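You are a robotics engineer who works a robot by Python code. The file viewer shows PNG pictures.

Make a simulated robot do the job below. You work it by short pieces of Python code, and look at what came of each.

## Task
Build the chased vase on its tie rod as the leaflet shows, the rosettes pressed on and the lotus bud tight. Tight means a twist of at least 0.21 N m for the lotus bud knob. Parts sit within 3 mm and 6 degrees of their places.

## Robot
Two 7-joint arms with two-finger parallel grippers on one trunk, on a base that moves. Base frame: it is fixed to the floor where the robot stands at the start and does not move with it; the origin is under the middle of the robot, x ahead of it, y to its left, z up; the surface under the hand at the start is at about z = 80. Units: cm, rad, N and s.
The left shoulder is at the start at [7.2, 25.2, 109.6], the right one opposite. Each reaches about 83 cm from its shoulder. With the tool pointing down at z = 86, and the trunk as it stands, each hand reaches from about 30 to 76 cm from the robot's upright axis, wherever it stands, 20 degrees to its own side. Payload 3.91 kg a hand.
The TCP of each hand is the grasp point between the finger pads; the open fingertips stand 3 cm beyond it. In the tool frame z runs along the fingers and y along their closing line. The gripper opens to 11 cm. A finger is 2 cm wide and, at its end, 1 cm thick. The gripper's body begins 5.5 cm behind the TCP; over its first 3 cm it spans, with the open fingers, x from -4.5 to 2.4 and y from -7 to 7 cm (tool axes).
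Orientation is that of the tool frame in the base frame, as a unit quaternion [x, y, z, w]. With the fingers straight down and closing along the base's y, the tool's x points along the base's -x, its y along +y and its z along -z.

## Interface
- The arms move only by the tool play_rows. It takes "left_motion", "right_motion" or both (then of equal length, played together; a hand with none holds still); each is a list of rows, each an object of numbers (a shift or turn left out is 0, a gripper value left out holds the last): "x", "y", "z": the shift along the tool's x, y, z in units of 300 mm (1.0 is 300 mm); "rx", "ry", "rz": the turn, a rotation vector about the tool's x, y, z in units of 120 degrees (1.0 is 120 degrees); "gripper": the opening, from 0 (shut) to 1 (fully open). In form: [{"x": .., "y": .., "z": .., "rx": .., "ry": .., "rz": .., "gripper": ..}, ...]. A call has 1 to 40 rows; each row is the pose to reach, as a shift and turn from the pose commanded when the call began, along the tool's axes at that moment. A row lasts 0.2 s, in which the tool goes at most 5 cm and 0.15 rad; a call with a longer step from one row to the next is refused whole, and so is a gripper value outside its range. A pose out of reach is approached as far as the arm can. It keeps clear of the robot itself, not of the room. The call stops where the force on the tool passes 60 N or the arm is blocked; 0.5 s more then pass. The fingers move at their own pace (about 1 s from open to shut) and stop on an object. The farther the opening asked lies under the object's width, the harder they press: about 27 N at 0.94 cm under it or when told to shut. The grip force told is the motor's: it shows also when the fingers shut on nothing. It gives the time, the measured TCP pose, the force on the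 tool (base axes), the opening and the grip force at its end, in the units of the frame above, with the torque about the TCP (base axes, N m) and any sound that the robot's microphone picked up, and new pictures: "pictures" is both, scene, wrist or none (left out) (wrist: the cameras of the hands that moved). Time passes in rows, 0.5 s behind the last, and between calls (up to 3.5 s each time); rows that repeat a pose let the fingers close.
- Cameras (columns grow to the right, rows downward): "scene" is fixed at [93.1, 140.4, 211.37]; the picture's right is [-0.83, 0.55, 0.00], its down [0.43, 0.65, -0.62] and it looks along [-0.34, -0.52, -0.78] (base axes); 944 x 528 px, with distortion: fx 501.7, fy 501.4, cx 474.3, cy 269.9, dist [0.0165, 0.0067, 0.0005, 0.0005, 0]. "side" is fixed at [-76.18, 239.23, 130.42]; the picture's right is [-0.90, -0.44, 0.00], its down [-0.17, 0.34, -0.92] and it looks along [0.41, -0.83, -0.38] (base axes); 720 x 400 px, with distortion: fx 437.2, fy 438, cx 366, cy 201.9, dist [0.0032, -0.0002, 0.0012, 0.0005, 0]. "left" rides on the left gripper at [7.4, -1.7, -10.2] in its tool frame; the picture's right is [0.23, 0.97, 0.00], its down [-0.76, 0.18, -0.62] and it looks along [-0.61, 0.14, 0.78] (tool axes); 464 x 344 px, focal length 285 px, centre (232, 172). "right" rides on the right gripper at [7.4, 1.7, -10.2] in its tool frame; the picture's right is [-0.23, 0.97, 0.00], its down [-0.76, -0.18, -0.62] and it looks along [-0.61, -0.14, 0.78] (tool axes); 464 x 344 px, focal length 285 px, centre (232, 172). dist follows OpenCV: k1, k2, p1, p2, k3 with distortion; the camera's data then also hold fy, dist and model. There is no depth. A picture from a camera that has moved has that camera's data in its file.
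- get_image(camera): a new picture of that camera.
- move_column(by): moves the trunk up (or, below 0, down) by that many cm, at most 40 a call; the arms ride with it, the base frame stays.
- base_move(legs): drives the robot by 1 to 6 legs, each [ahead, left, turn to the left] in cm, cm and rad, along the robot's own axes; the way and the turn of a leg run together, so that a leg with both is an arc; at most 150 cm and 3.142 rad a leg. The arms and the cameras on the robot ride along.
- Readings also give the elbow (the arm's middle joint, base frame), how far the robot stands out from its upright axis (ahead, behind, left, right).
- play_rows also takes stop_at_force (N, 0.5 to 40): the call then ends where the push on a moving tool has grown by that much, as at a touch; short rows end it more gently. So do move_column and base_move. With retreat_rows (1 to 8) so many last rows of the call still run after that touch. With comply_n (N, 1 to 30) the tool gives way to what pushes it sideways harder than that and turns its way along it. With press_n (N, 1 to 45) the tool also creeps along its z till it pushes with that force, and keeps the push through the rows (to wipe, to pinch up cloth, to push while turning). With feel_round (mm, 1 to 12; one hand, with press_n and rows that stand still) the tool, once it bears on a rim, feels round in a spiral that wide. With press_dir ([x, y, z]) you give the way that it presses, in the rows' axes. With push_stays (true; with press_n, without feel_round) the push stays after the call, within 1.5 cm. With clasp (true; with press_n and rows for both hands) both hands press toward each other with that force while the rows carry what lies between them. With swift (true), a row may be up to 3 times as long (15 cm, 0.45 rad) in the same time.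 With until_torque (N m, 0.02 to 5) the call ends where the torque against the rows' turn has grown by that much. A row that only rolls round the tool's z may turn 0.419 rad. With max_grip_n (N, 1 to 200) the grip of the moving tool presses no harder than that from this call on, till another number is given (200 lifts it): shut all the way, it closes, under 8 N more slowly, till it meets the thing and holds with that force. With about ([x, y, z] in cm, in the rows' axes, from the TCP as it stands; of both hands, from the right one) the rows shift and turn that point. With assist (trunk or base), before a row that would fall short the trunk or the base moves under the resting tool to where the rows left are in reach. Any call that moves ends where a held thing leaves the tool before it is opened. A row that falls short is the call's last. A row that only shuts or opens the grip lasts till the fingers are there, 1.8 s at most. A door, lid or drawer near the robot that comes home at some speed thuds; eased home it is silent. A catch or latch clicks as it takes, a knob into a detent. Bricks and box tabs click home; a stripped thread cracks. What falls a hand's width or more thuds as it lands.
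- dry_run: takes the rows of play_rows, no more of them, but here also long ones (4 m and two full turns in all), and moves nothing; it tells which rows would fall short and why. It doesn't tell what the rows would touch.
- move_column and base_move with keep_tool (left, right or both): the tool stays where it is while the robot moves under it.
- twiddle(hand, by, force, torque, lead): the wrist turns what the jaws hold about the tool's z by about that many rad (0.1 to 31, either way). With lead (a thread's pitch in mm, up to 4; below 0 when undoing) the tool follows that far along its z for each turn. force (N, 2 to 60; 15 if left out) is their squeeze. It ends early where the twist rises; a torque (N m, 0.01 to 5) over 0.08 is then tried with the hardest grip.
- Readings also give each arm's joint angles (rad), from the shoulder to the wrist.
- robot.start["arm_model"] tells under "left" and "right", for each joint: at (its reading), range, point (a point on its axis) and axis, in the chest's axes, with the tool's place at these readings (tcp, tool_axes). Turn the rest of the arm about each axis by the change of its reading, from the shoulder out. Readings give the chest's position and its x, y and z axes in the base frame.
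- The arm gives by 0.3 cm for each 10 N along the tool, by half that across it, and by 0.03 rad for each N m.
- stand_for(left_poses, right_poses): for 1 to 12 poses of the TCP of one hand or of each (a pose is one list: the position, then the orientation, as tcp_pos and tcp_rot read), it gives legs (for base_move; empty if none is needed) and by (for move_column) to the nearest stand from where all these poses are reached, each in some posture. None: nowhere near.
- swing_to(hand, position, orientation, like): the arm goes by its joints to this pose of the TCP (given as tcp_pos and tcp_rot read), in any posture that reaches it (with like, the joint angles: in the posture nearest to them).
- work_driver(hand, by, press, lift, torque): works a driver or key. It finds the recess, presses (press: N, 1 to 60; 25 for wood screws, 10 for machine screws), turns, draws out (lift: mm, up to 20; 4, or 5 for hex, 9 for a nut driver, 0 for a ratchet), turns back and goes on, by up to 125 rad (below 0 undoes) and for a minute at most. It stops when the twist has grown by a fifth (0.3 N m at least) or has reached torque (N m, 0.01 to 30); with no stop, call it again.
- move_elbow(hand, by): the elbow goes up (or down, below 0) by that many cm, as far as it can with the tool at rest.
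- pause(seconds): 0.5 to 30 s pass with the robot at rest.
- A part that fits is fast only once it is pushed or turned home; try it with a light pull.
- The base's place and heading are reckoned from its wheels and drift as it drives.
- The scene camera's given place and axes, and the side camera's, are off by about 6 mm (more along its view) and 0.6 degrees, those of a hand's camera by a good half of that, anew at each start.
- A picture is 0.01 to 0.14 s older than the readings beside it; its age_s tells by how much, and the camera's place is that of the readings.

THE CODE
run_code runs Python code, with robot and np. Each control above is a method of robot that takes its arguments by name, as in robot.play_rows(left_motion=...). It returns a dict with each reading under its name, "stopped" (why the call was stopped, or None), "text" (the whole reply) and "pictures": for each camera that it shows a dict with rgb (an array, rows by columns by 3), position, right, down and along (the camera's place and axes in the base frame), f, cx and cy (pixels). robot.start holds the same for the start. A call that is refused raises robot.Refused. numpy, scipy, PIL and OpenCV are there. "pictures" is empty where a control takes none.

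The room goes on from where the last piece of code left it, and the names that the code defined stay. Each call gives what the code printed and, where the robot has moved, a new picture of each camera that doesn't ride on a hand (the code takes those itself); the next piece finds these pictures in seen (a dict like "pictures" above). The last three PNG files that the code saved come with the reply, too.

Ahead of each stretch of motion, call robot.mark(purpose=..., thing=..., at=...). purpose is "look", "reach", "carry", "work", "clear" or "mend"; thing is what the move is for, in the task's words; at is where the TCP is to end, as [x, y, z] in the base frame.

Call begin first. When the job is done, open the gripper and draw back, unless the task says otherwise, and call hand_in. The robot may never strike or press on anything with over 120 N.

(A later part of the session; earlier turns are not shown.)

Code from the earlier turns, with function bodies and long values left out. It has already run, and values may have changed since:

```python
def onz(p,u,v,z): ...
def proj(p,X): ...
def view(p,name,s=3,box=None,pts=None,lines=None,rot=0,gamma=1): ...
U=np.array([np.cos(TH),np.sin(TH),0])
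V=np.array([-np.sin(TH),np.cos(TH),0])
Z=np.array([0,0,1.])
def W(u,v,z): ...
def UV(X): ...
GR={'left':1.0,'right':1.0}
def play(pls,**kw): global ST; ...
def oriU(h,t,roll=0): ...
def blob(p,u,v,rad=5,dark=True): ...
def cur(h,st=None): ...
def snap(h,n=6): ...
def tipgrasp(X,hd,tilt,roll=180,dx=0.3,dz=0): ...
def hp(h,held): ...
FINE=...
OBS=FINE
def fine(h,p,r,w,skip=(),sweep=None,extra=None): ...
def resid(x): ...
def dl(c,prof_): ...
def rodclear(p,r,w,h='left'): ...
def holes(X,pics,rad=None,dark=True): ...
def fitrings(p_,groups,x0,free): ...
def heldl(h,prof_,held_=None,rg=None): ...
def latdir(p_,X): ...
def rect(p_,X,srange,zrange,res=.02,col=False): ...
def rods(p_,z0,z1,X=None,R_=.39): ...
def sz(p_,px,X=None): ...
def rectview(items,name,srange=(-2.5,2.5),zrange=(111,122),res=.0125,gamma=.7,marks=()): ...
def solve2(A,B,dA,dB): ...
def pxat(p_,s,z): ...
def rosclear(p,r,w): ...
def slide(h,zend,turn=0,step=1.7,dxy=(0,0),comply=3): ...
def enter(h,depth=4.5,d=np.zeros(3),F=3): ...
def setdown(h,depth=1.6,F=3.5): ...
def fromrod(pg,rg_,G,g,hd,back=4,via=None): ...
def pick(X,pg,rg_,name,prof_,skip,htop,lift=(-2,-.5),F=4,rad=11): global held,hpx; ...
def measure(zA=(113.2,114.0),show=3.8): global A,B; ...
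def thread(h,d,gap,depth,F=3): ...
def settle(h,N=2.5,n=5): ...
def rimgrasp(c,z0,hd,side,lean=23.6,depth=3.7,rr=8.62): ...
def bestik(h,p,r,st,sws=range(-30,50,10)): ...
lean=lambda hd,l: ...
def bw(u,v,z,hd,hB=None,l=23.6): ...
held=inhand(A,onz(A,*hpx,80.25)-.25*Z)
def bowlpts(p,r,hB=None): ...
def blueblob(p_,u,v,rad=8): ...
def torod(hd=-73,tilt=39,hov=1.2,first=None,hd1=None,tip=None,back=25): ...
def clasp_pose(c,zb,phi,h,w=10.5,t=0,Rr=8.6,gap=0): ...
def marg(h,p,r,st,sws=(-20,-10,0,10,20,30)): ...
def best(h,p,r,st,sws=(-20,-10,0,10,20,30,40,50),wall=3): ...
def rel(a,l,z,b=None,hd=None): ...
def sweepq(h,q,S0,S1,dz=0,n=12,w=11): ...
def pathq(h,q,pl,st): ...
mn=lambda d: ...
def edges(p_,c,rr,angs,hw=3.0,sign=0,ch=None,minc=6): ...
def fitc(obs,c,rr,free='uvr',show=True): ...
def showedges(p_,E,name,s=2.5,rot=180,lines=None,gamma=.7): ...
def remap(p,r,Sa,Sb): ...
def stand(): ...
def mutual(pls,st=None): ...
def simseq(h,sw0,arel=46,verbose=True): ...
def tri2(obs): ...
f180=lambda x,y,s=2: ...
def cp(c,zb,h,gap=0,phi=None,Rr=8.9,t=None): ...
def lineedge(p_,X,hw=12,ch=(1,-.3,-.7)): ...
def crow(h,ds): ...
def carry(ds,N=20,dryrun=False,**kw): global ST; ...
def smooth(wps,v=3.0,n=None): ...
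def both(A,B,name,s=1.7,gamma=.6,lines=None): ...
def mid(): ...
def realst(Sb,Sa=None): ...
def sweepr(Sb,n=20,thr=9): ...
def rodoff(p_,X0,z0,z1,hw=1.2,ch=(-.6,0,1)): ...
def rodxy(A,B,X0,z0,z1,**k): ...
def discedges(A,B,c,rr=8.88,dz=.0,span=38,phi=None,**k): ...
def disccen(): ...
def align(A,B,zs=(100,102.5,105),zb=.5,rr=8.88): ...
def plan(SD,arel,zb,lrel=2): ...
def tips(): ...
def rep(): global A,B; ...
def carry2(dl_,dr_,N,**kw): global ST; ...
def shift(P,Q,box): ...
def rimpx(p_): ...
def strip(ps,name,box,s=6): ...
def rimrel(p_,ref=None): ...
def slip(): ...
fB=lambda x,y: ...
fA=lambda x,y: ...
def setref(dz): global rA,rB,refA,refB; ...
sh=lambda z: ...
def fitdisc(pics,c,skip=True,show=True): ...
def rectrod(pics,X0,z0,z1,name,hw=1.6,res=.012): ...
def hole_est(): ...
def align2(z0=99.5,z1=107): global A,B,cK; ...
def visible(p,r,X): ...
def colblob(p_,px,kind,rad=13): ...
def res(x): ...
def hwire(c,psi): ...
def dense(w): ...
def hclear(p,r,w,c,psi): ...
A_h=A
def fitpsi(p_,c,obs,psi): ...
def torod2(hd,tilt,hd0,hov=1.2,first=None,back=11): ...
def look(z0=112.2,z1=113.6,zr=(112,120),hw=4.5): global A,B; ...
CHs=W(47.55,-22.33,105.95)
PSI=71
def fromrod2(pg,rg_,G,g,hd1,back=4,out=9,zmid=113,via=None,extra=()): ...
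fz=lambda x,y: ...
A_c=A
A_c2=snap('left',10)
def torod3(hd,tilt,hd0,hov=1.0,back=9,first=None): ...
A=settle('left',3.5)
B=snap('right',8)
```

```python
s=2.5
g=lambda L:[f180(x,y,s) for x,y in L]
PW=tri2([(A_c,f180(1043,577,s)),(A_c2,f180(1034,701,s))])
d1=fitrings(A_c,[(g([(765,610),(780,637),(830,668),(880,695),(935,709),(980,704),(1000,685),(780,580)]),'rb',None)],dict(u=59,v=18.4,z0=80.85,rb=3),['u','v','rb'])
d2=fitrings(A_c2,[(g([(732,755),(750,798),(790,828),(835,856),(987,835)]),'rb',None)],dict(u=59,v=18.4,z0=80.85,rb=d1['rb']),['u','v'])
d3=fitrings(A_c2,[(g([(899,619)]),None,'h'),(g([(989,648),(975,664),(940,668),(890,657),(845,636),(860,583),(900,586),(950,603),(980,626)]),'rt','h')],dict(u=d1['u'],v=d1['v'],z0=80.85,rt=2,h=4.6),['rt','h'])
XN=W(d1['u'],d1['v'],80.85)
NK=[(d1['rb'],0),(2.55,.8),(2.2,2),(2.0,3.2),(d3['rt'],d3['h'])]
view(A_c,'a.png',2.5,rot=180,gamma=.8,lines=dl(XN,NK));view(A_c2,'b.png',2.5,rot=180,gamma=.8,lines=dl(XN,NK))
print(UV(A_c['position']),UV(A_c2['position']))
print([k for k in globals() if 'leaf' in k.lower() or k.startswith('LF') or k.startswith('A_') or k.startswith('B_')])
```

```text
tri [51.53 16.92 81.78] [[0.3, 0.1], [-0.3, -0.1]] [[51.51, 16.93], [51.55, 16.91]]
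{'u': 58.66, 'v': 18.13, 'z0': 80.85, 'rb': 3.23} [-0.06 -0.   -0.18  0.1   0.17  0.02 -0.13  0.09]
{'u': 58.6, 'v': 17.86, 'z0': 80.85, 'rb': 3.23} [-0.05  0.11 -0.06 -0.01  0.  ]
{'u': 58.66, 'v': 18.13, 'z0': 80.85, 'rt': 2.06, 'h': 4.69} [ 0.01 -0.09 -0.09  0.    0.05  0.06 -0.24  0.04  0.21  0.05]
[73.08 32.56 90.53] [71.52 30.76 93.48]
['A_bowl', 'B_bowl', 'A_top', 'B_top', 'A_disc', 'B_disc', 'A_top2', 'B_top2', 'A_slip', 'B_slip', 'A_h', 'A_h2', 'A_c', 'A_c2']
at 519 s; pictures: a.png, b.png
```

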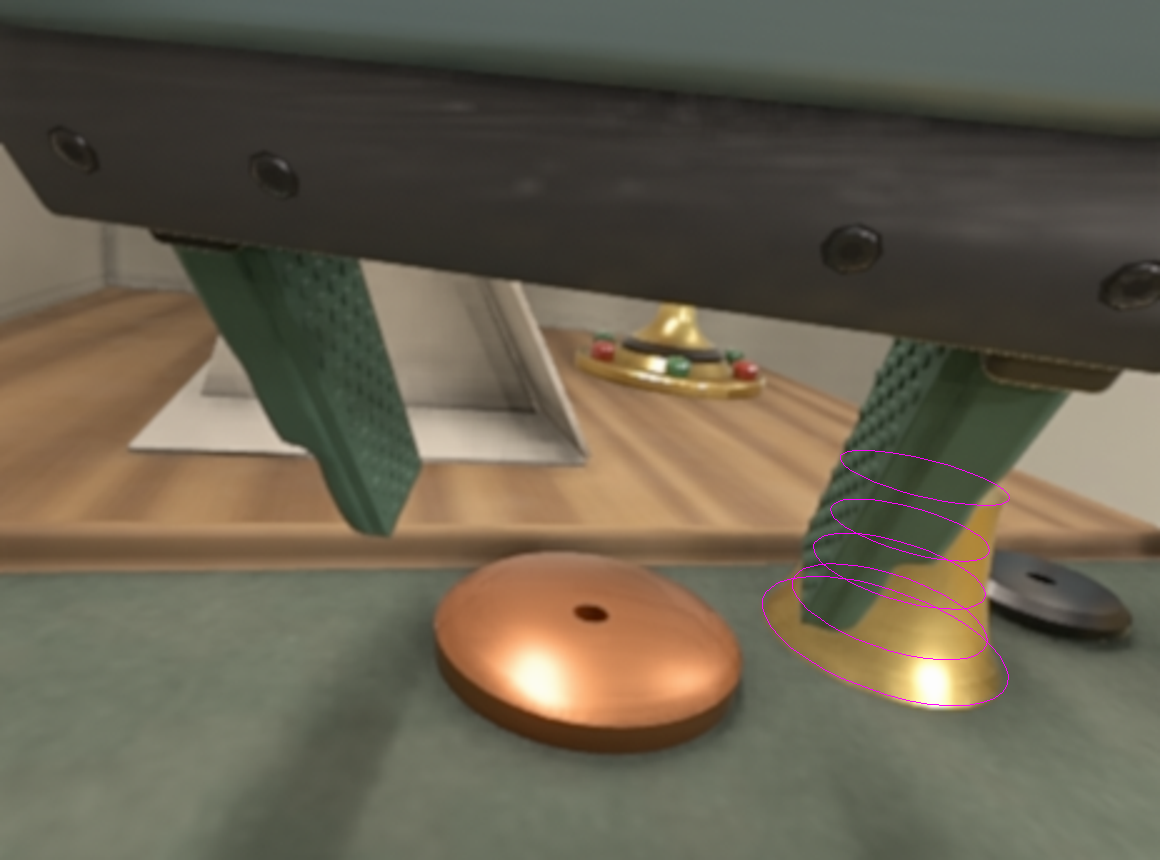

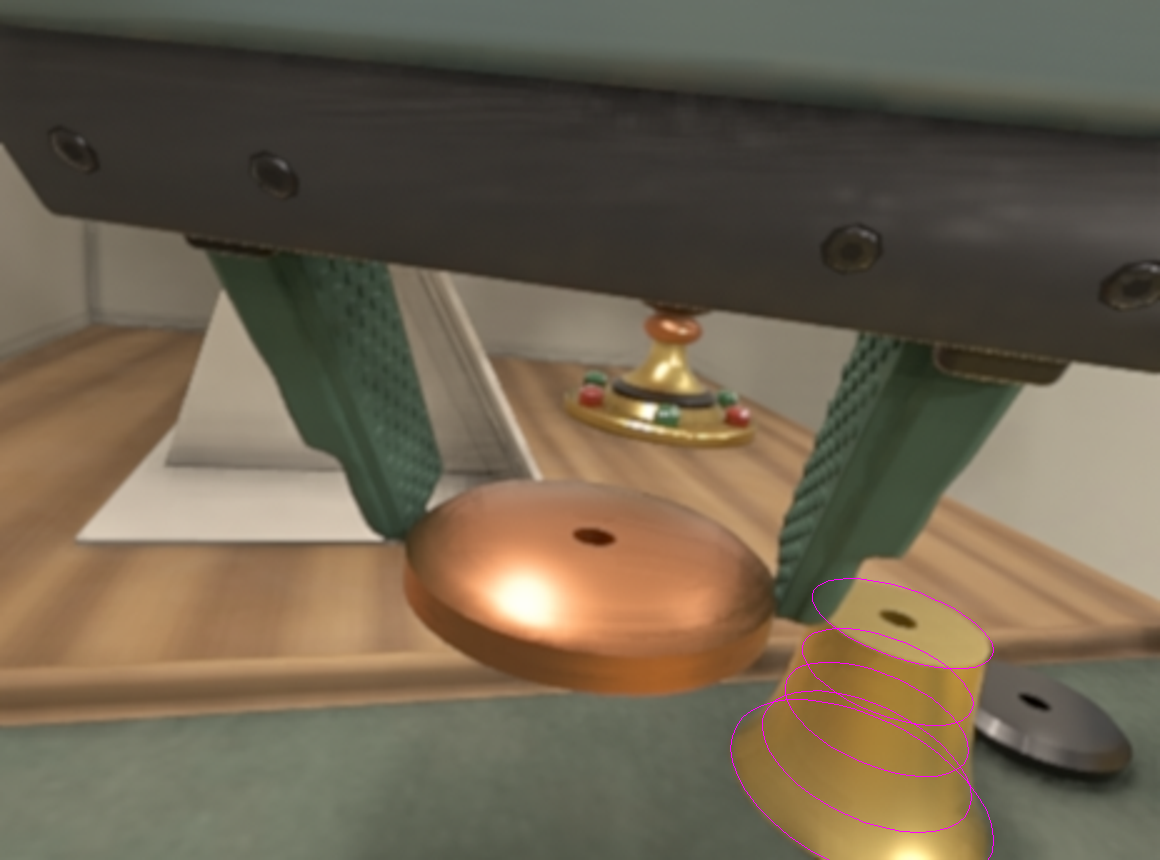

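```python
XN=W(58.75,18.15,80.85);NK=[(3.1,0),(2.5,.8),(2.2,2),(2.0,3.2),(1.97,4.68)]
OBS['neck']=(58.75,18.15,3.1,85.55);OBS['wash']=(51.53,16.92,2.6,81.8);OBS['stack2']=(47.7,-22.2,4.2,107.7)
print(OBS is FINE, A_c['tr'].apply([0,0,1])@U,A_c['tr'].apply([0,0,1])@V)
for hd in(-125,-110,-95,-80,-65):
    pg,rg=tipgrasp(XN+2.4*Z,hd,37,0,.35)
    print(hd,sorted(fine('left',pg,rg,6.5,skip=('neck',)).items(),key=lambda x:x[1])[:3],rg.inv().apply(XN+np.array([[0,0,2.4],[0,0,4.68]])-pg).round(2).tolist())
    pl,ok=fromrod2(pg,rg,6.5/11,8.8/11,hd,via=[(W(52,-4,114),oriU(-125+(hd+125)*.35,37,0),.72),(W(56,15,100.5),oriU(-125+(hd+125)*.85,37,0),6.5/11)])
GR['left']=0.0
```

```text
True -0.27744139465163653 -0.5324831062655428
-125 [('trayrim', 2.42), ('wash', 2.99), ('dish', 4.27)] [[0.65, -0.0, 3.19], [-0.72, -0.0, 1.37]]
left n 15 err 0.03 0.000 q [ 0.48  1.25 -0.67  1.48  1.97 -1.18 -1.59] margin 0.44 j6 dq 0.16 elb [ 46.  50. 115.] {'neck': (3.6, 'finger', 14)}
20 every row is in reach
handles [1.7, 2.87, 3.01, 3.93, 4.99, 5.55, 6.23, 8.82, 11.87, 15.07, 18.56]
-110 [('wash', 2.44), ('trayrim', 2.97), ('dish', 3.81)] [[0.65, 0.0, 3.19], [-0.72, 0.0, 1.37]]
left n 15 err 0.01 0.000 q [ 0.38  1.38 -0.73  1.63  2.06 -0.87 -1.4 ] margin 0.45 j6 dq 0.19 elb [ 45.  53. 119.] {'neck': (3.6, 'finger', 14)}
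20 every row is in reach
handles [1.7, 2.87, 3.01, 3.92, 4.95, 5.72, 6.5, 9.21, 12.29, 15.49, 18.97]
-95 [('wash', 1.88), ('trayrim', 3.58), ('dish', 3.59)] [[0.65, -0.0, 3.19], [-0.72, -0.0, 1.37]]
left n 15 err 0.02 0.000 q [ 0.38  1.5  -0.87  1.79  2.05 -0.56 -1.14] margin 0.46 j6 dq 0.22 elb [ 45.  54. 122.] {'dish': (4.9, 'finger', 14), 'neck': (3.6, 'finger', 14)}
20 every row is in reach
handles [1.7, 2.87, 3.01, 3.91, 4.9, 5.88, 6.75, 9.53, 12.69, 15.93, 19.43]
-80 [('wash', 1.63), ('trayrim', 3.36), ('dish', 3.78)] [[0.65, -0.0, 3.19], [-0.72, -0.0, 1.37]]
left n 15 err 0.01 0.000 q [ 0.39  1.56 -0.96  1.93  1.67 -0.32 -0.54] margin 0.39 j4 dq 0.20 elb [ 45.  55. 124.] {'dish': (4.7, 'finger', 14), 'neck': (3.6, 'finger', 14)}
20 every row is in reach
handles [1.7, 2.87, 3.01, 3.89, 4.85, 6.03, 6.98, 9.83, 13.05, 16.36, 19.46]
-65 [('wash', 1.68), ('trayrim', 2.8), ('dish', 3.66)] [[0.65, 0.0, 3.19], [-0.72, 0.0, 1.37]]
left n 15 err 0.01 0.000 q [ 0.5   1.57 -1.11  2.06  0.74 -0.32  0.57] margin 0.30 j4 dq 0.22 elb [ 44.  55. 124.] {'dish': (4.8, 'finger', 14), 'neck': (3.6, 'finger', 14)}
20 every row is in reach
handles [1.7, 2.87, 3.01, 3.86, 4.79, 6.13, 7.2, 10.11, 13.16, 15.78, 18.67]
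at 519 s; pictures: scene, side
```

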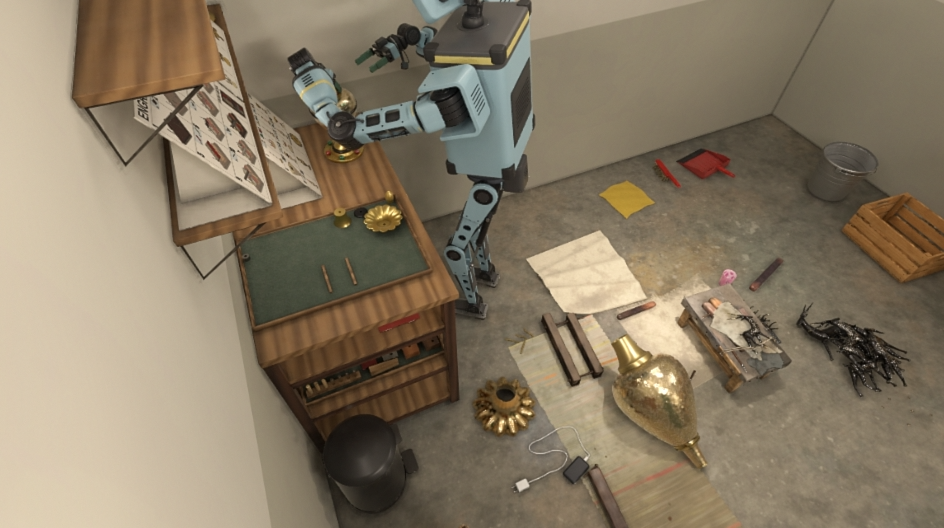

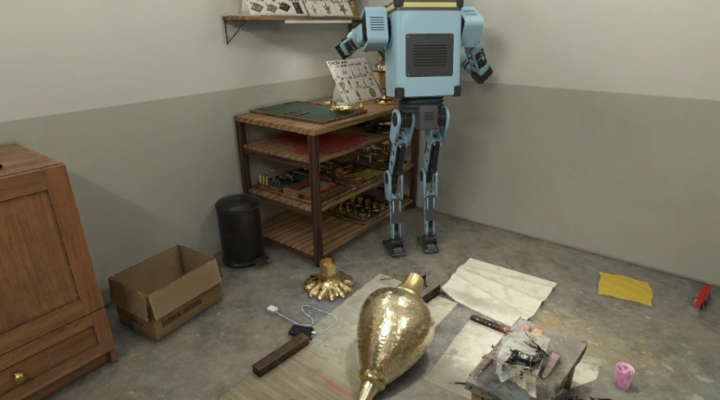

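```python
hd=-125
pg,rg_=tipgrasp(XN+2.4*Z,hd,37,0,.35)
pl,ok=fromrod2(pg,rg_,6.6/11,8.8/11,hd,via=[(W(52,-4,114),oriU(hd,37,0),.72),(W(57,15,100.5),oriU(hd,37,0),6.6/11)])
if ok:
    robot.mark(purpose='clear',thing='copper dome',at=pl[7][0].tolist())
    play({'left':pl[:8]})
    robot.mark(purpose='reach',thing='neck',at=pg.tolist())
    play({'left':pl[8:]})
    A=snap('left',10);A_n=A;B=snap('right',8)
    view(A,'a.png',2.5,rot=180,gamma=.8,lines=dl(XN,NK));view(B,'b.png',2,rot=180,gamma=.8)
```

```text
left n 15 err 0.02 0.000 q [ 0.47  1.25 -0.67  1.48  1.97 -1.18 -1.59] margin 0.44 j6 dq 0.16 elb [ 46.  50. 115.] {'neck': (3.6, 'finger', 14)}
20 every row is in reach
handles [1.7, 2.87, 3.01, 3.91, 4.97, 5.55, 6.19, 8.74, 11.78, 14.96, 18.42]
t 522.1 stopped: None
left pos [ 49.88 -15.78 114.95] uv [ 51.85  -6.97 114.95] F [0.0, 0.7, -0.6] M [-0.03, -0.01, -0.01] w 8.16 g 0.0 elbow uv [ 52.65  29.71 116.45] q [1.26, 0.71, -0.782, 1.677, 1.649, -1.548, -0.609]
  > left joints allow a turn about the tool's z of: [2.269, -3.665]
t 524.8 stopped: None
left pos [63.72 10.64 89.44] uv [60.94 21.44 89.44] F [0.1, 0.6, 0.0] M [0.0, 0.0, -0.02] w 6.57 g 0.2 elbow uv [ 45.84  50.29 115.18] q [0.457, 1.246, -0.653, 1.477, 1.967, -1.185, -1.597]
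  > left joints allow a turn about the tool's z of: [1.396, -4.712]
at 525 s; pictures: scene, side, a.png, b.png
```

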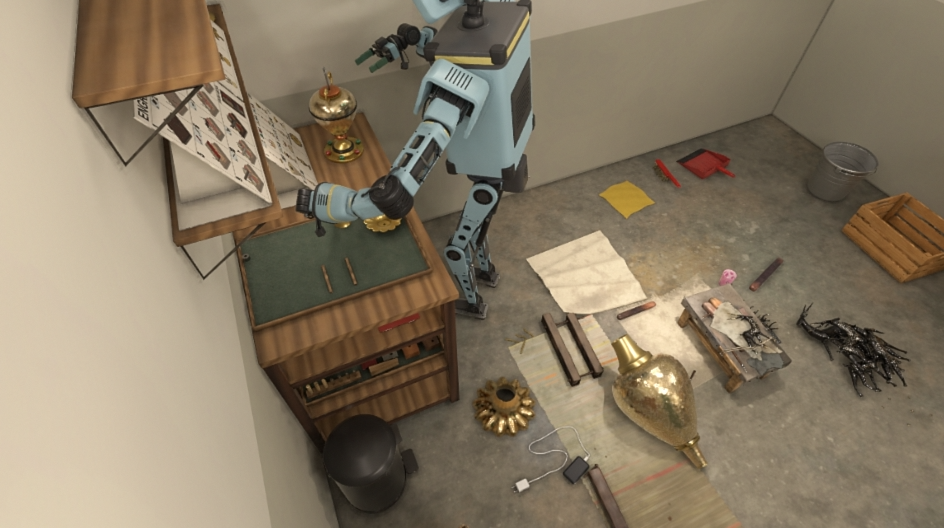

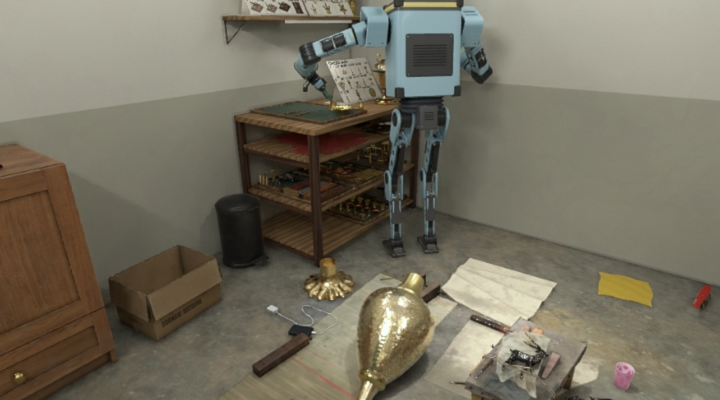

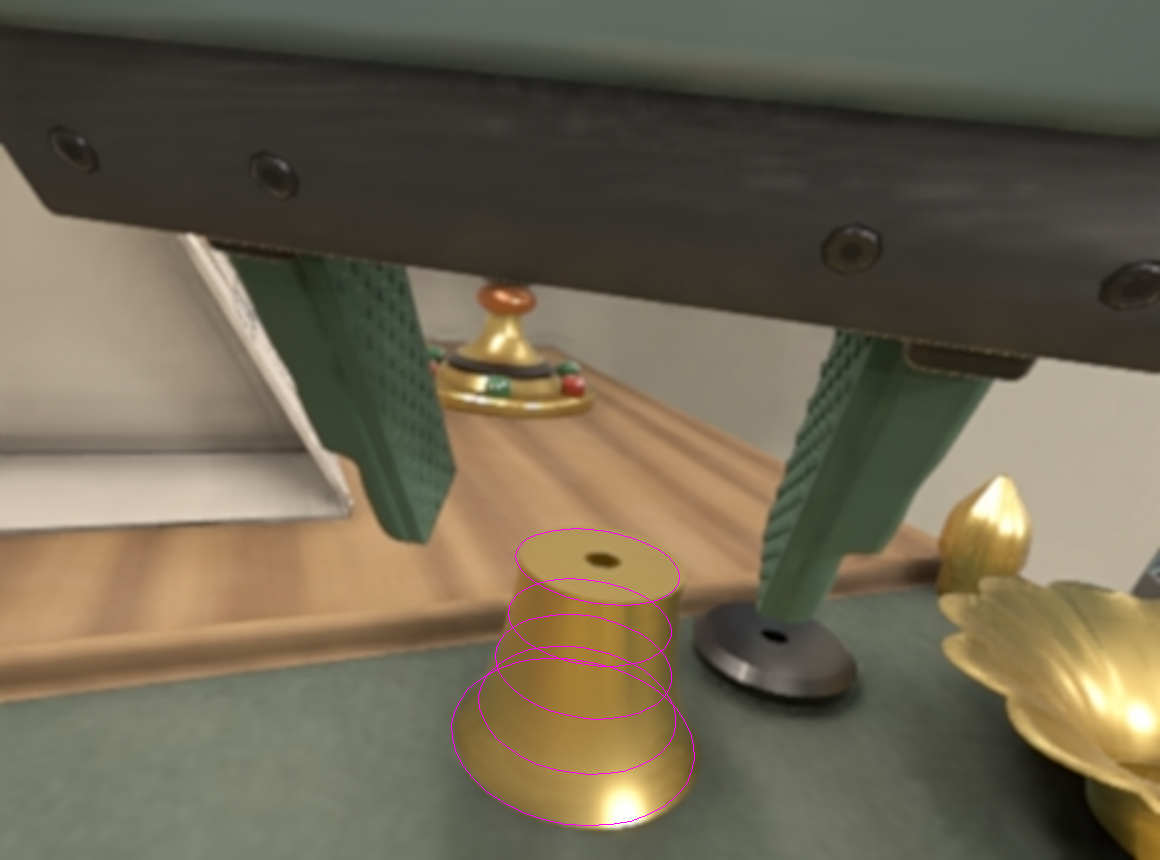

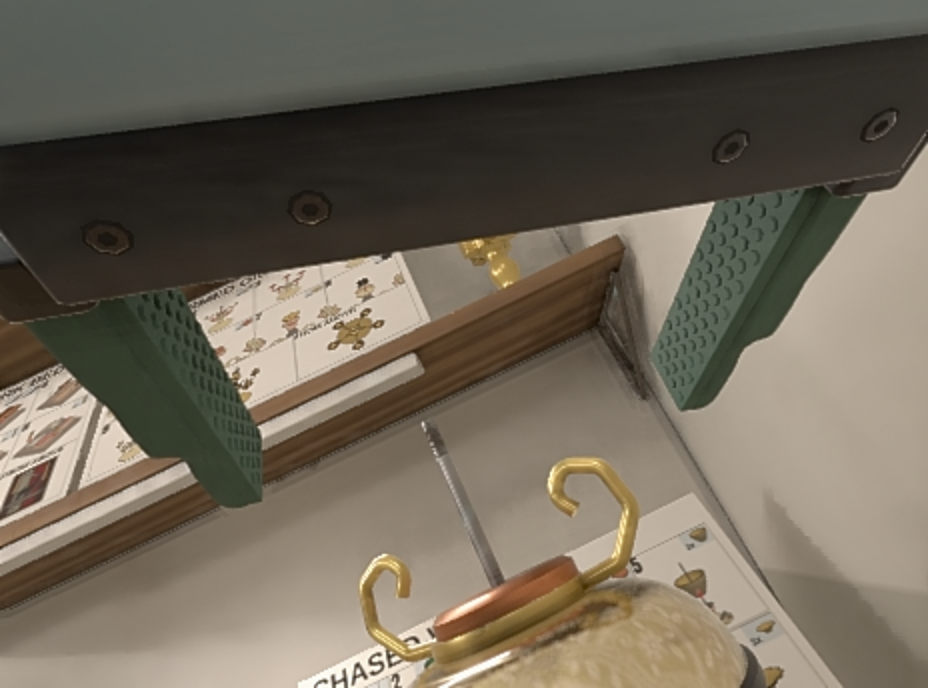

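```python
hn=blob(A_n,*f180(602,560,2.5),rad=9);hn2=blob(A_c2,*f180(899,619,2.5),rad=9)
PN=tri2([(A_n,hn),(A_c2,hn2)])
PW=tri2([(A_n,f180(774,636,2.5)),(A_c2,f180(1034,701,2.5)),(A_c,f180(1043,577,2.5))])
E=edges(A_n,XN,3.1,np.arange(-30,150,6),hw=3);cb,rb=fitc([(A_n,E)],XN,3.1,'uvr')
E=edges(A_n,XN+4.68*Z,2.0,np.arange(0,360,8),hw=3);ct,rt=fitc([(A_n,E)],W(*UV(cb)[:2],85.5),2.0,'uvr');ct,rt=fitc([(A_n,E)],W(*UV(cb)[:2],85.5),2.0,'zr')
for z in(85.4,85.5,85.6):print(UV(onz(A_n,*hn,z)))
```

```text
tri [58.54 17.99 85.47] [[0.1, -0.5], [-0.0, 0.5]] [[58.51, 17.93], [58.59, 18.04]]
tri [51.38 16.82 81.71] [[0.1, -0.1], [-0.4, 0.1], [0.3, -0.0]] [[51.36, 16.8], [51.44, 16.83], [51.35, 16.82]]
{'u': 58.667, 'v': 18.195, 'z': 80.85, 'r': 3.139} n 30 med 0.17 p90 0.72
{'u': 58.531, 'v': 17.982, 'z': 85.5, 'r': 2.012} n 38 med 0.10 p90 0.42
{'u': 58.667, 'v': 18.195, 'z': 85.618, 'r': 1.977} n 38 med 0.15 p90 0.43
[58.43 17.8  85.4 ]
[58.54 17.99 85.5 ]
[58.64 18.17 85.6 ]
at 525 s; pictures: none, as the robot has not moved
```

```python
XN=W(58.62,18.12,80.85);NK=[(3.14,0),(2.5,.8),(2.25,2),(2.07,3.2),(2.0,4.72)]
pg,rg_=tipgrasp(XN+2.6*Z,-125,37,0,.35)
robot.mark(purpose='reach',thing='neck',at=pg.tolist())
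ok=pick(XN,pg,rg_,'neck',NK,('neck',),4.72,lift=(-1.5,-1),rad=12)
A=snap('left',8);A_n2=A
```

```text
[('trayrim', (2.53, 6)), ('wash', (3.07, 6)), ('dish', (4.14, 6)), ('slat1', (8.15, 6))]
t 527.1 stopped: None
left pos [62.01  8.72 86.31] uv [59.59 19.25 86.31] F [-0.8, 0.2, 0.0] M [0.01, 0.02, 0.0] w 6.57 g 0.0 elbow uv [ 45.76  49.28 112.69] q [0.456, 1.171, -0.681, 1.47, 1.899, -1.14, -1.569]
  > left joints allow a turn about the tool's z of: [1.396, -4.538]
lowz 83.44865091708817 err [-0.03 -0.12  0.02]
t 528.0 stopped: None
left pos [62.01  8.72 86.3 ] uv [59.59 19.25 86.3 ] F [0.4, 0.0, 0.8] M [-0.03, 0.0, 0.03] w 4.31 g 26.3 elbow uv [ 45.76  49.28 112.69] q [0.456, 1.171, -0.681, 1.47, 1.899, -1.14, -1.571]
  > left joints allow a turn about the tool's z of: [1.396, -4.538]
[ 2.18 -0.11  5.28] 83.44024943538945
(np.float64(222.0707121281229), np.float64(155.10560529710168))
t 529.6 stopped: None
left pos [60.31  8.01 92.48] uv [58.03 18.26 92.48] F [-1.5, -0.7, -1.4] M [-0.01, -0.02, 0.01] w 4.31 g 27.2 elbow uv [ 45.76  50.65 116.26] q [0.483, 1.292, -0.67, 1.665, 1.936, -1.131, -1.424]
  > left joints allow a turn about the tool's z of: [1.571, -4.363]
(np.float64(222.05487219637317), np.float64(155.08661940323557))
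at 530 s; pictures: scene, side, b.png, a.png
```

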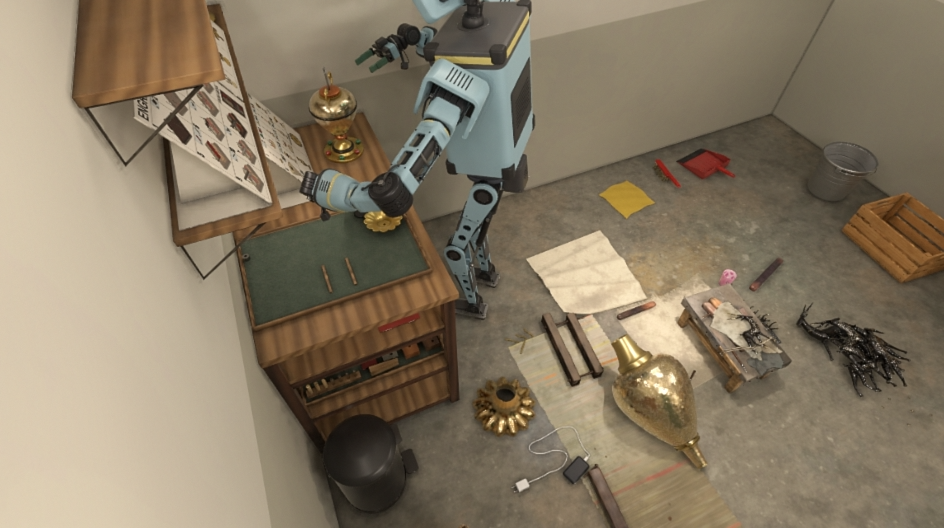

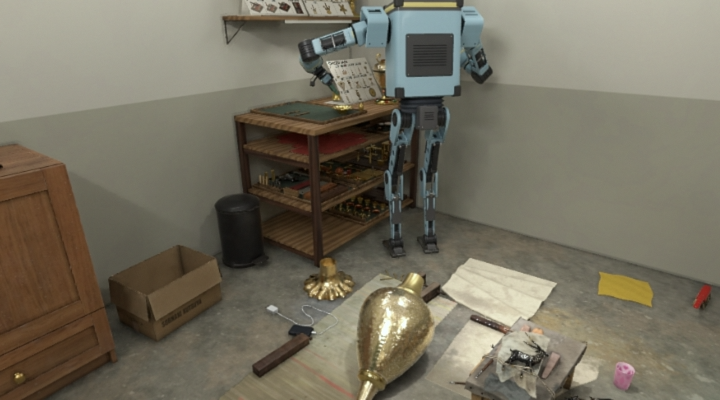

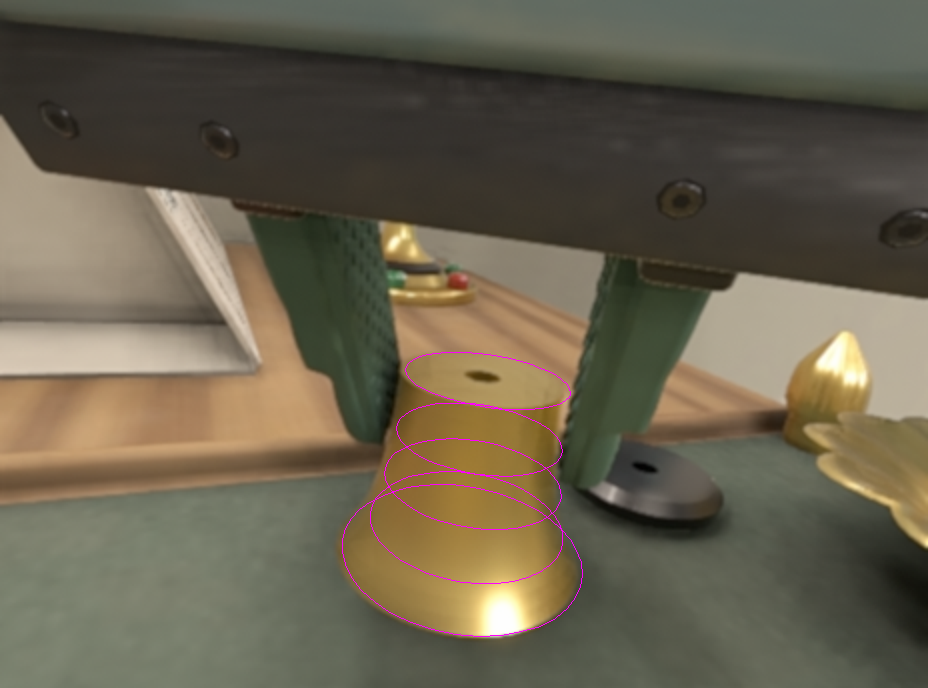

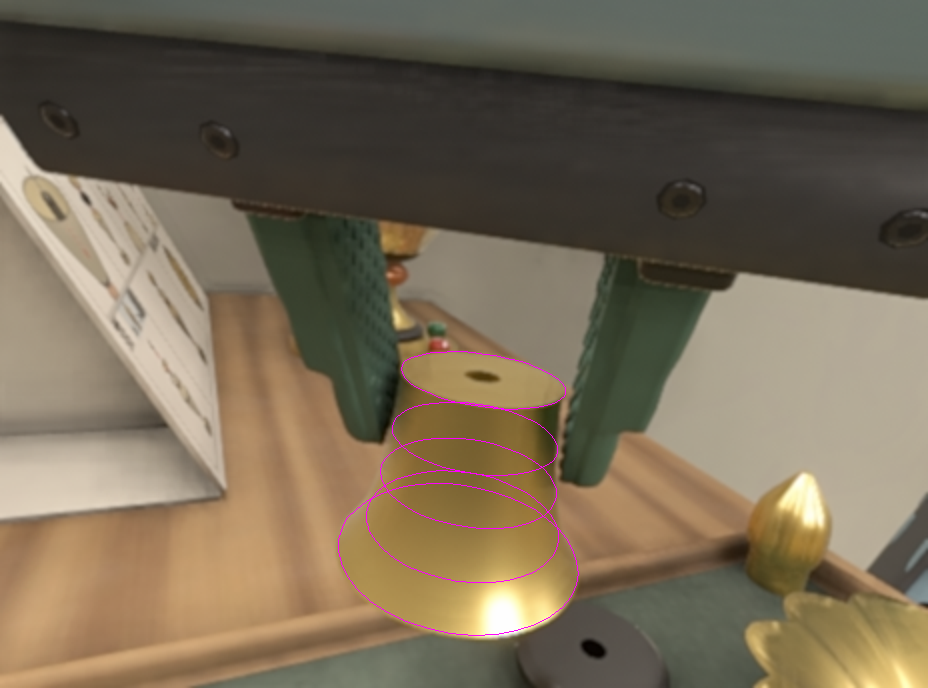

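```python
OBS.pop('neck',None)
RTL=W(47.75,-22.2,116.65)
pl,ok=torod3(-125,37,-125,hov=.7,back=8)
if ok:
    play({'left':pl})
    print(look(112.6,114.2,zr=(112.5,123),hw=4.5))
    view(B,'b.png',2,rot=180,gamma=.8)
```

```text
left n 17 err 0.01 0.000 q [ 1.56  0.28 -0.89  1.2   1.57 -1.58 -0.59] margin 0.34 j6 dq 0.13 elb [ 50.  15. 123.] {'rod': (5.4, 'finger', 16)}
every row is in reach
[[56.8, 16.8, 88.2], [55.1, 15.0, 94.5], [53.4, 12.0, 101.0], [52.0, 7.6, 107.4], [50.8, 2.1, 112.9], [49.6, -4.0, 116.4], [48.6, -11.3, 118.9], [47.9, -18.9, 118.9], [47.8, -22.2, 117.4]]
t 533.4 stopped: None
left pos [ 44.25 -29.2  122.7 ] uv [ 48.61 -21.16 122.7 ] F [-0.6, 0.6, -1.3] M [0.02, -0.03, -0.03] w 4.31 g 27.0 elbow uv [ 49.88  14.82 123.27] q [1.553, 0.278, -0.869, 1.197, 1.552, -1.592, -0.593]
  > left joints allow a turn about the tool's z of: [2.269, -3.491]
held at [ 47.83 -22.3  117.2 ]
A rod (np.float64(-0.08), np.float64(0.4)) hole (-0.118, 121.94) B rod (np.float64(0.08), np.float64(0.36)) px0 1080 cm/px 0.0125
(np.float64(0.03799999999999999), np.float64(0.08))
at 533 s; pictures: scene, side, a.png, b.png
```

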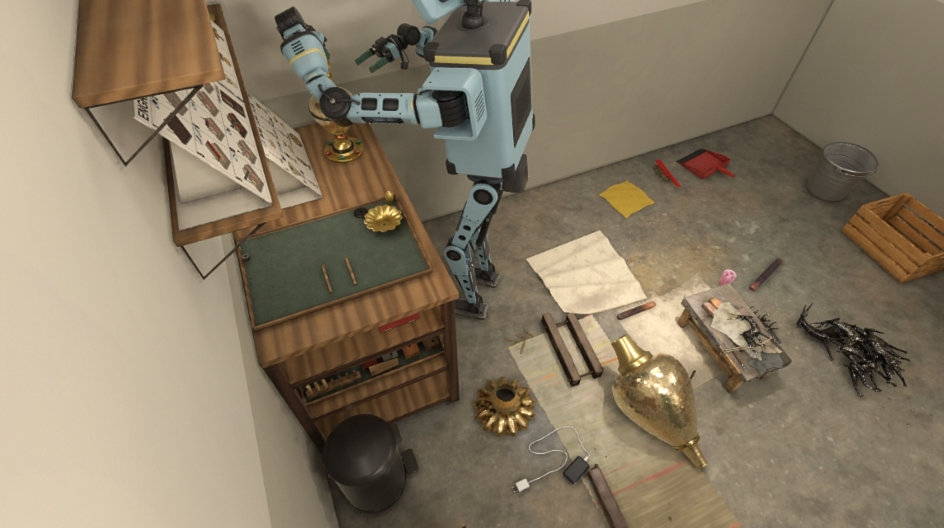

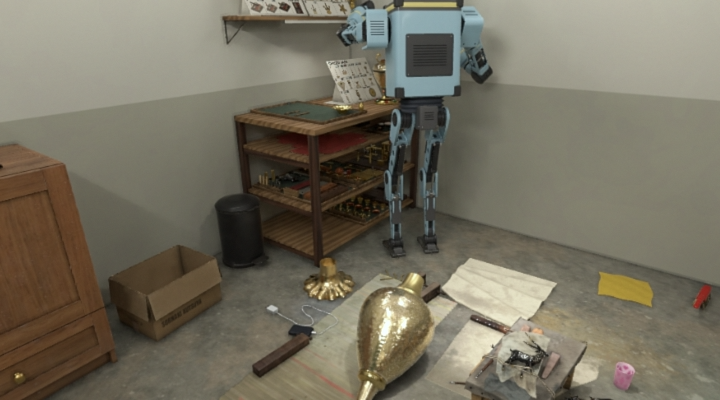

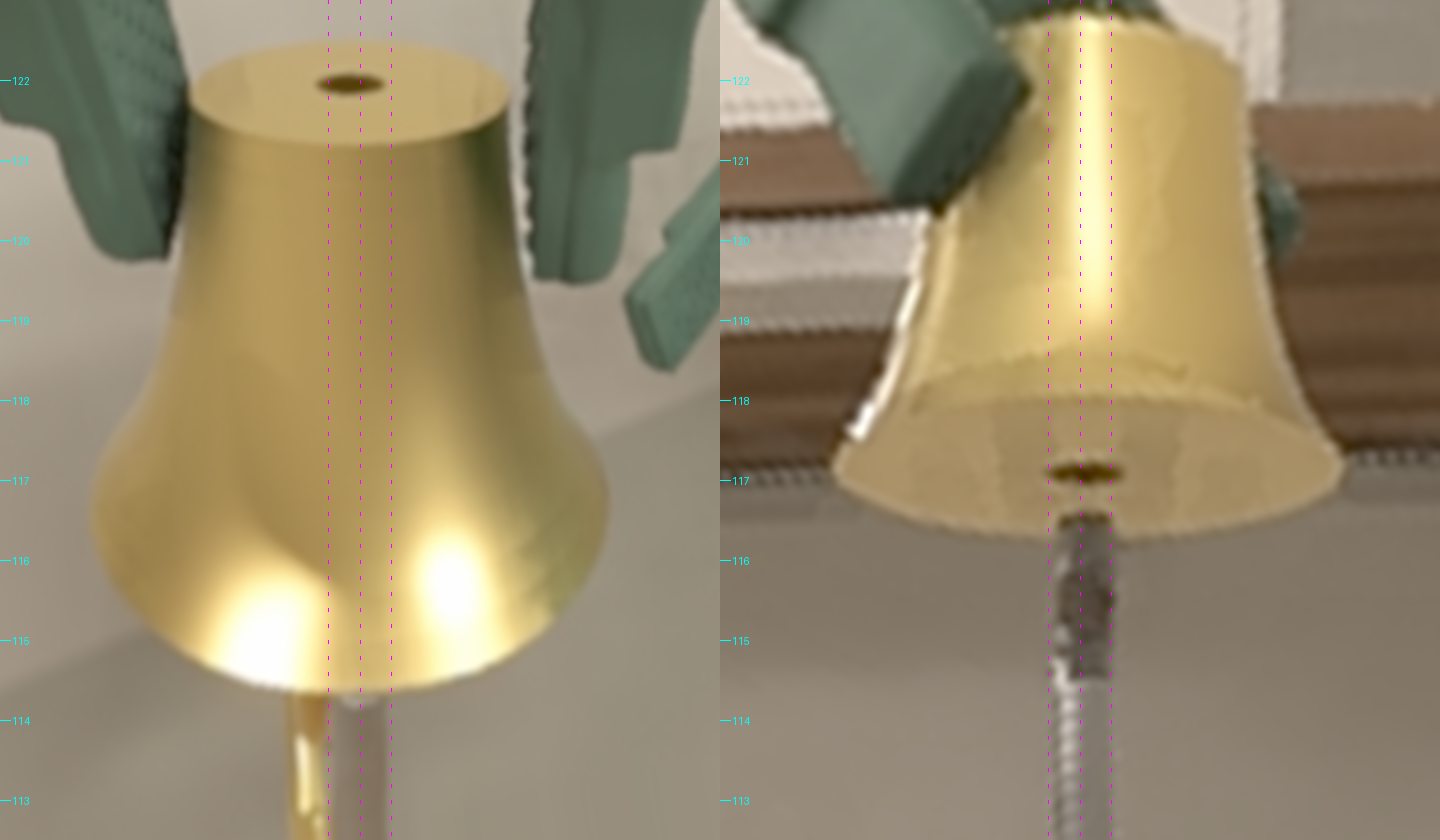

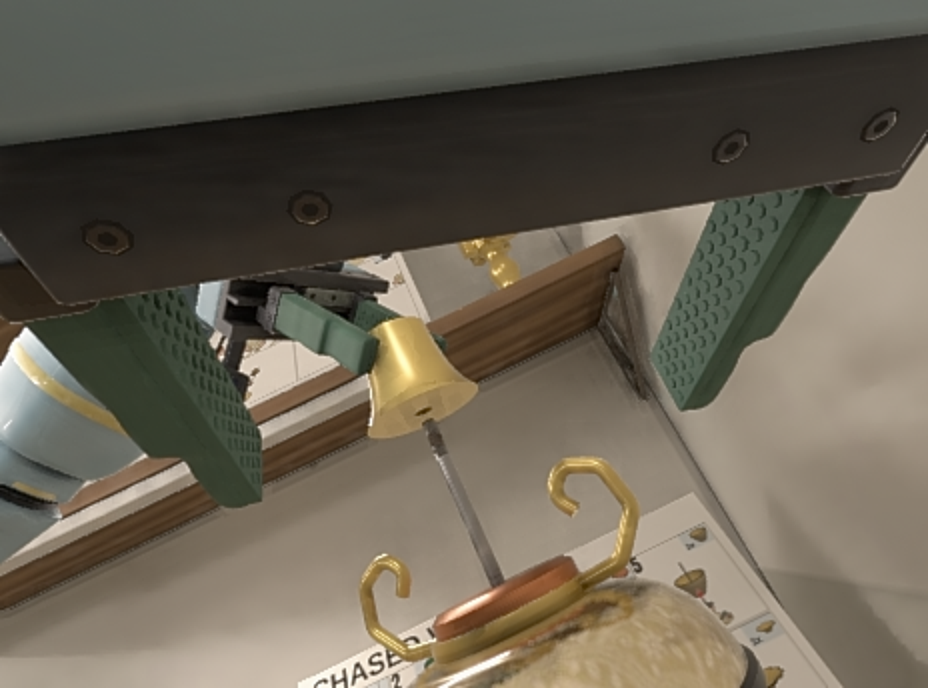

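```python
A=enter('left',5.7,d=solve2(A,B,.07,0))
B=snap('right',6)
view(A,'a.png',2,rot=180,gamma=.8);view(B,'b.png',2,rot=180,gamma=.8)
p,r=cur('left');print([hclear(p-z*Z,r,w,CHs,PSI) for z in(0,2,3.9) for w in (4.3,6.6)])
```

```text
t 537.0 stopped: None
left pos [ 44.2  -29.2  116.96] uv [ 48.56 -21.17 116.96] F [0.3, 1.1, -1.6] M [0.01, -0.03, 0.02] w 4.31 g 27.0 elbow uv [ 50.02  16.18 119.92] q [1.454, 0.316, -0.911, 1.265, 1.529, -1.506, -0.613]
  > left joints allow a turn about the tool's z of: [2.269, -3.665]
held at [ 47.73 -22.3  111.37]
[5.22, 5.46, 3.99, 4.33, 2.87, 3.29]
at 537 s; pictures: scene, side, a.png, b.png
```

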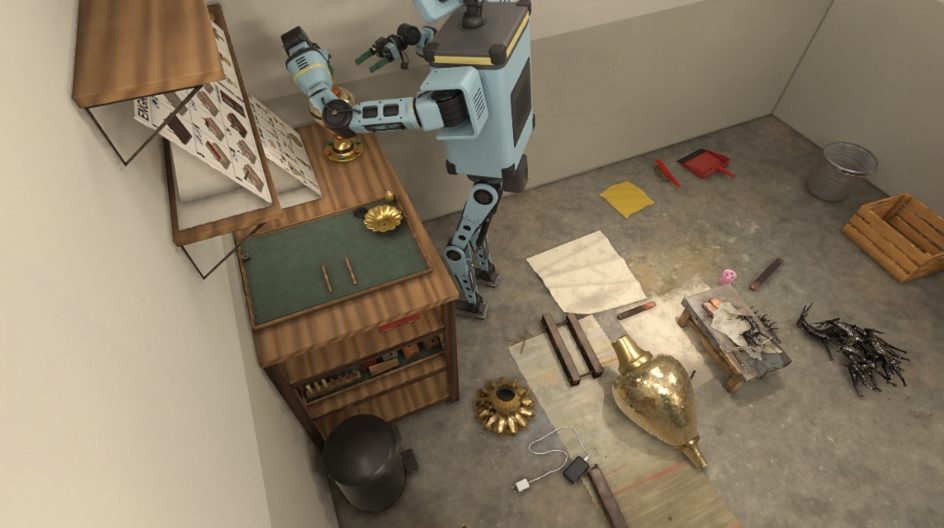

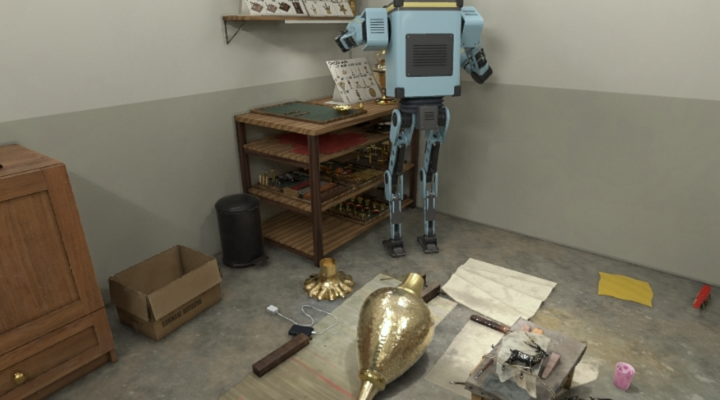

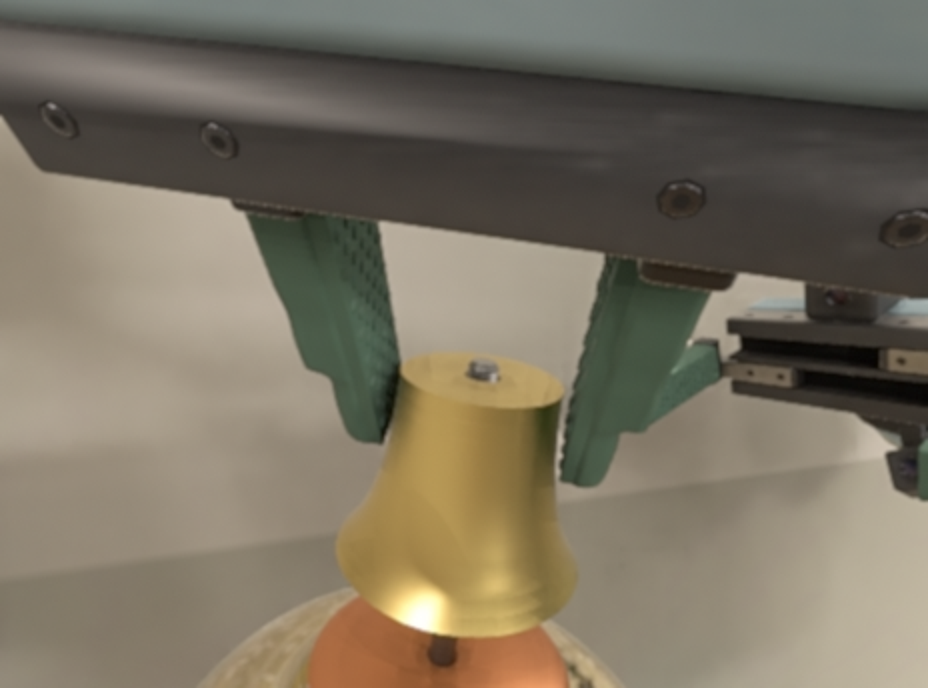

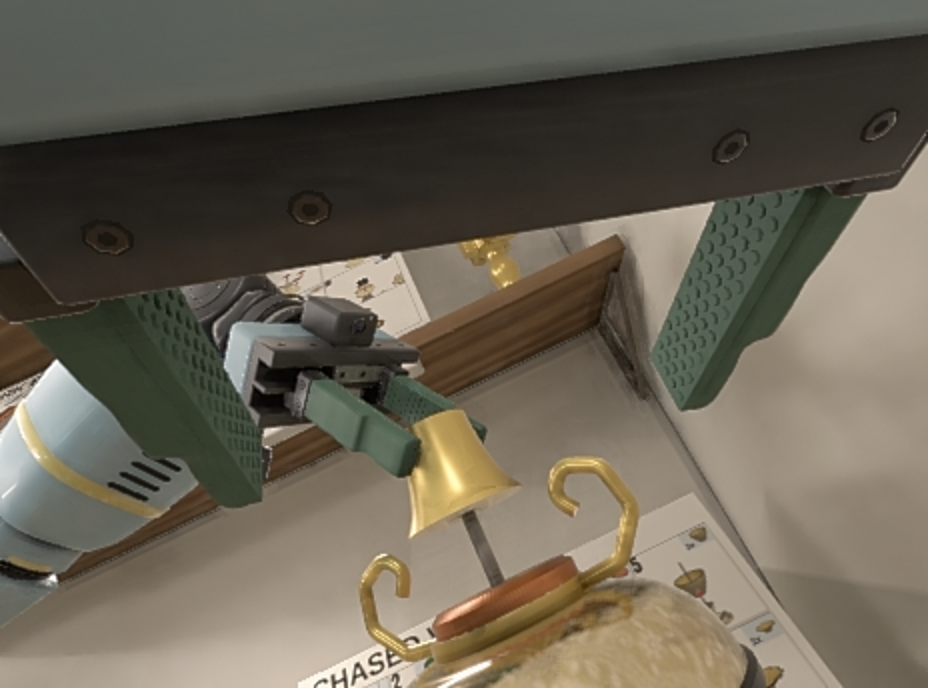

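```python
A=slide('left',108.1,step=1.2)
A=settle('left',3.5)
B=snap('right',8)
view(B,'b.png',2,rot=180,gamma=.8)
XW=W(51.45,16.9,80.85);WS=[(2.45,0),(2.45,.3),(2.1,.55),(.44,.87)]
c=proj(A_n,XW+.4*Z)[0];view(A_n,'a.png',10,box=(int(c[0])-50,int(c[1])-35,int(c[0])+50,int(c[1])+35),rot=180,gamma=.55,lines=dl(XW,WS))
view(A_n,'c.png',10,box=(int(c[0])-50,int(c[1])-35,int(c[0])+50,int(c[1])+35),rot=180,gamma=.55)
```

```text
left n 5 err 0.01 0.000 q [ 1.4   0.33 -0.93  1.27  1.51 -1.46 -0.64] margin 0.50 j6 dq 0.02 elb [ 50.  17. 118.] {'rod': (0.3, 'finger', 0)}
t 538.5 stopped: None
left pos [ 44.21 -28.98 113.6 ] uv [ 48.53 -20.95 113.6 ] F [0.1, -0.1, -1.2] M [0.02, 0.0, -0.01] w 4.31 g 26.7 elbow uv [ 50.04  16.63 117.87] q [1.396, 0.326, -0.922, 1.285, 1.503, -1.466, -0.635]
  > left joints allow a turn about the tool's z of: [2.269, -3.665]
held at [ 47.66 -22.18 108.14]
t 539.7 stopped: None
left pos [ 44.11 -29.18 113.23] uv [ 48.47 -21.16 113.23] F [0.5, -0.9, 3.8] M [0.0, 0.0, 0.0] w 4.31 g 26.8 elbow uv [ 49.95  16.81 117.39] q [1.386, 0.328, -0.922, 1.285, 1.499, -1.459, -0.641]
  > left joints allow a turn about the tool's z of: [2.269, -3.665]
held at [ 47.67 -22.27 107.71]
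at 540 s; pictures: scene, side, b.png, a.png, c.png
```

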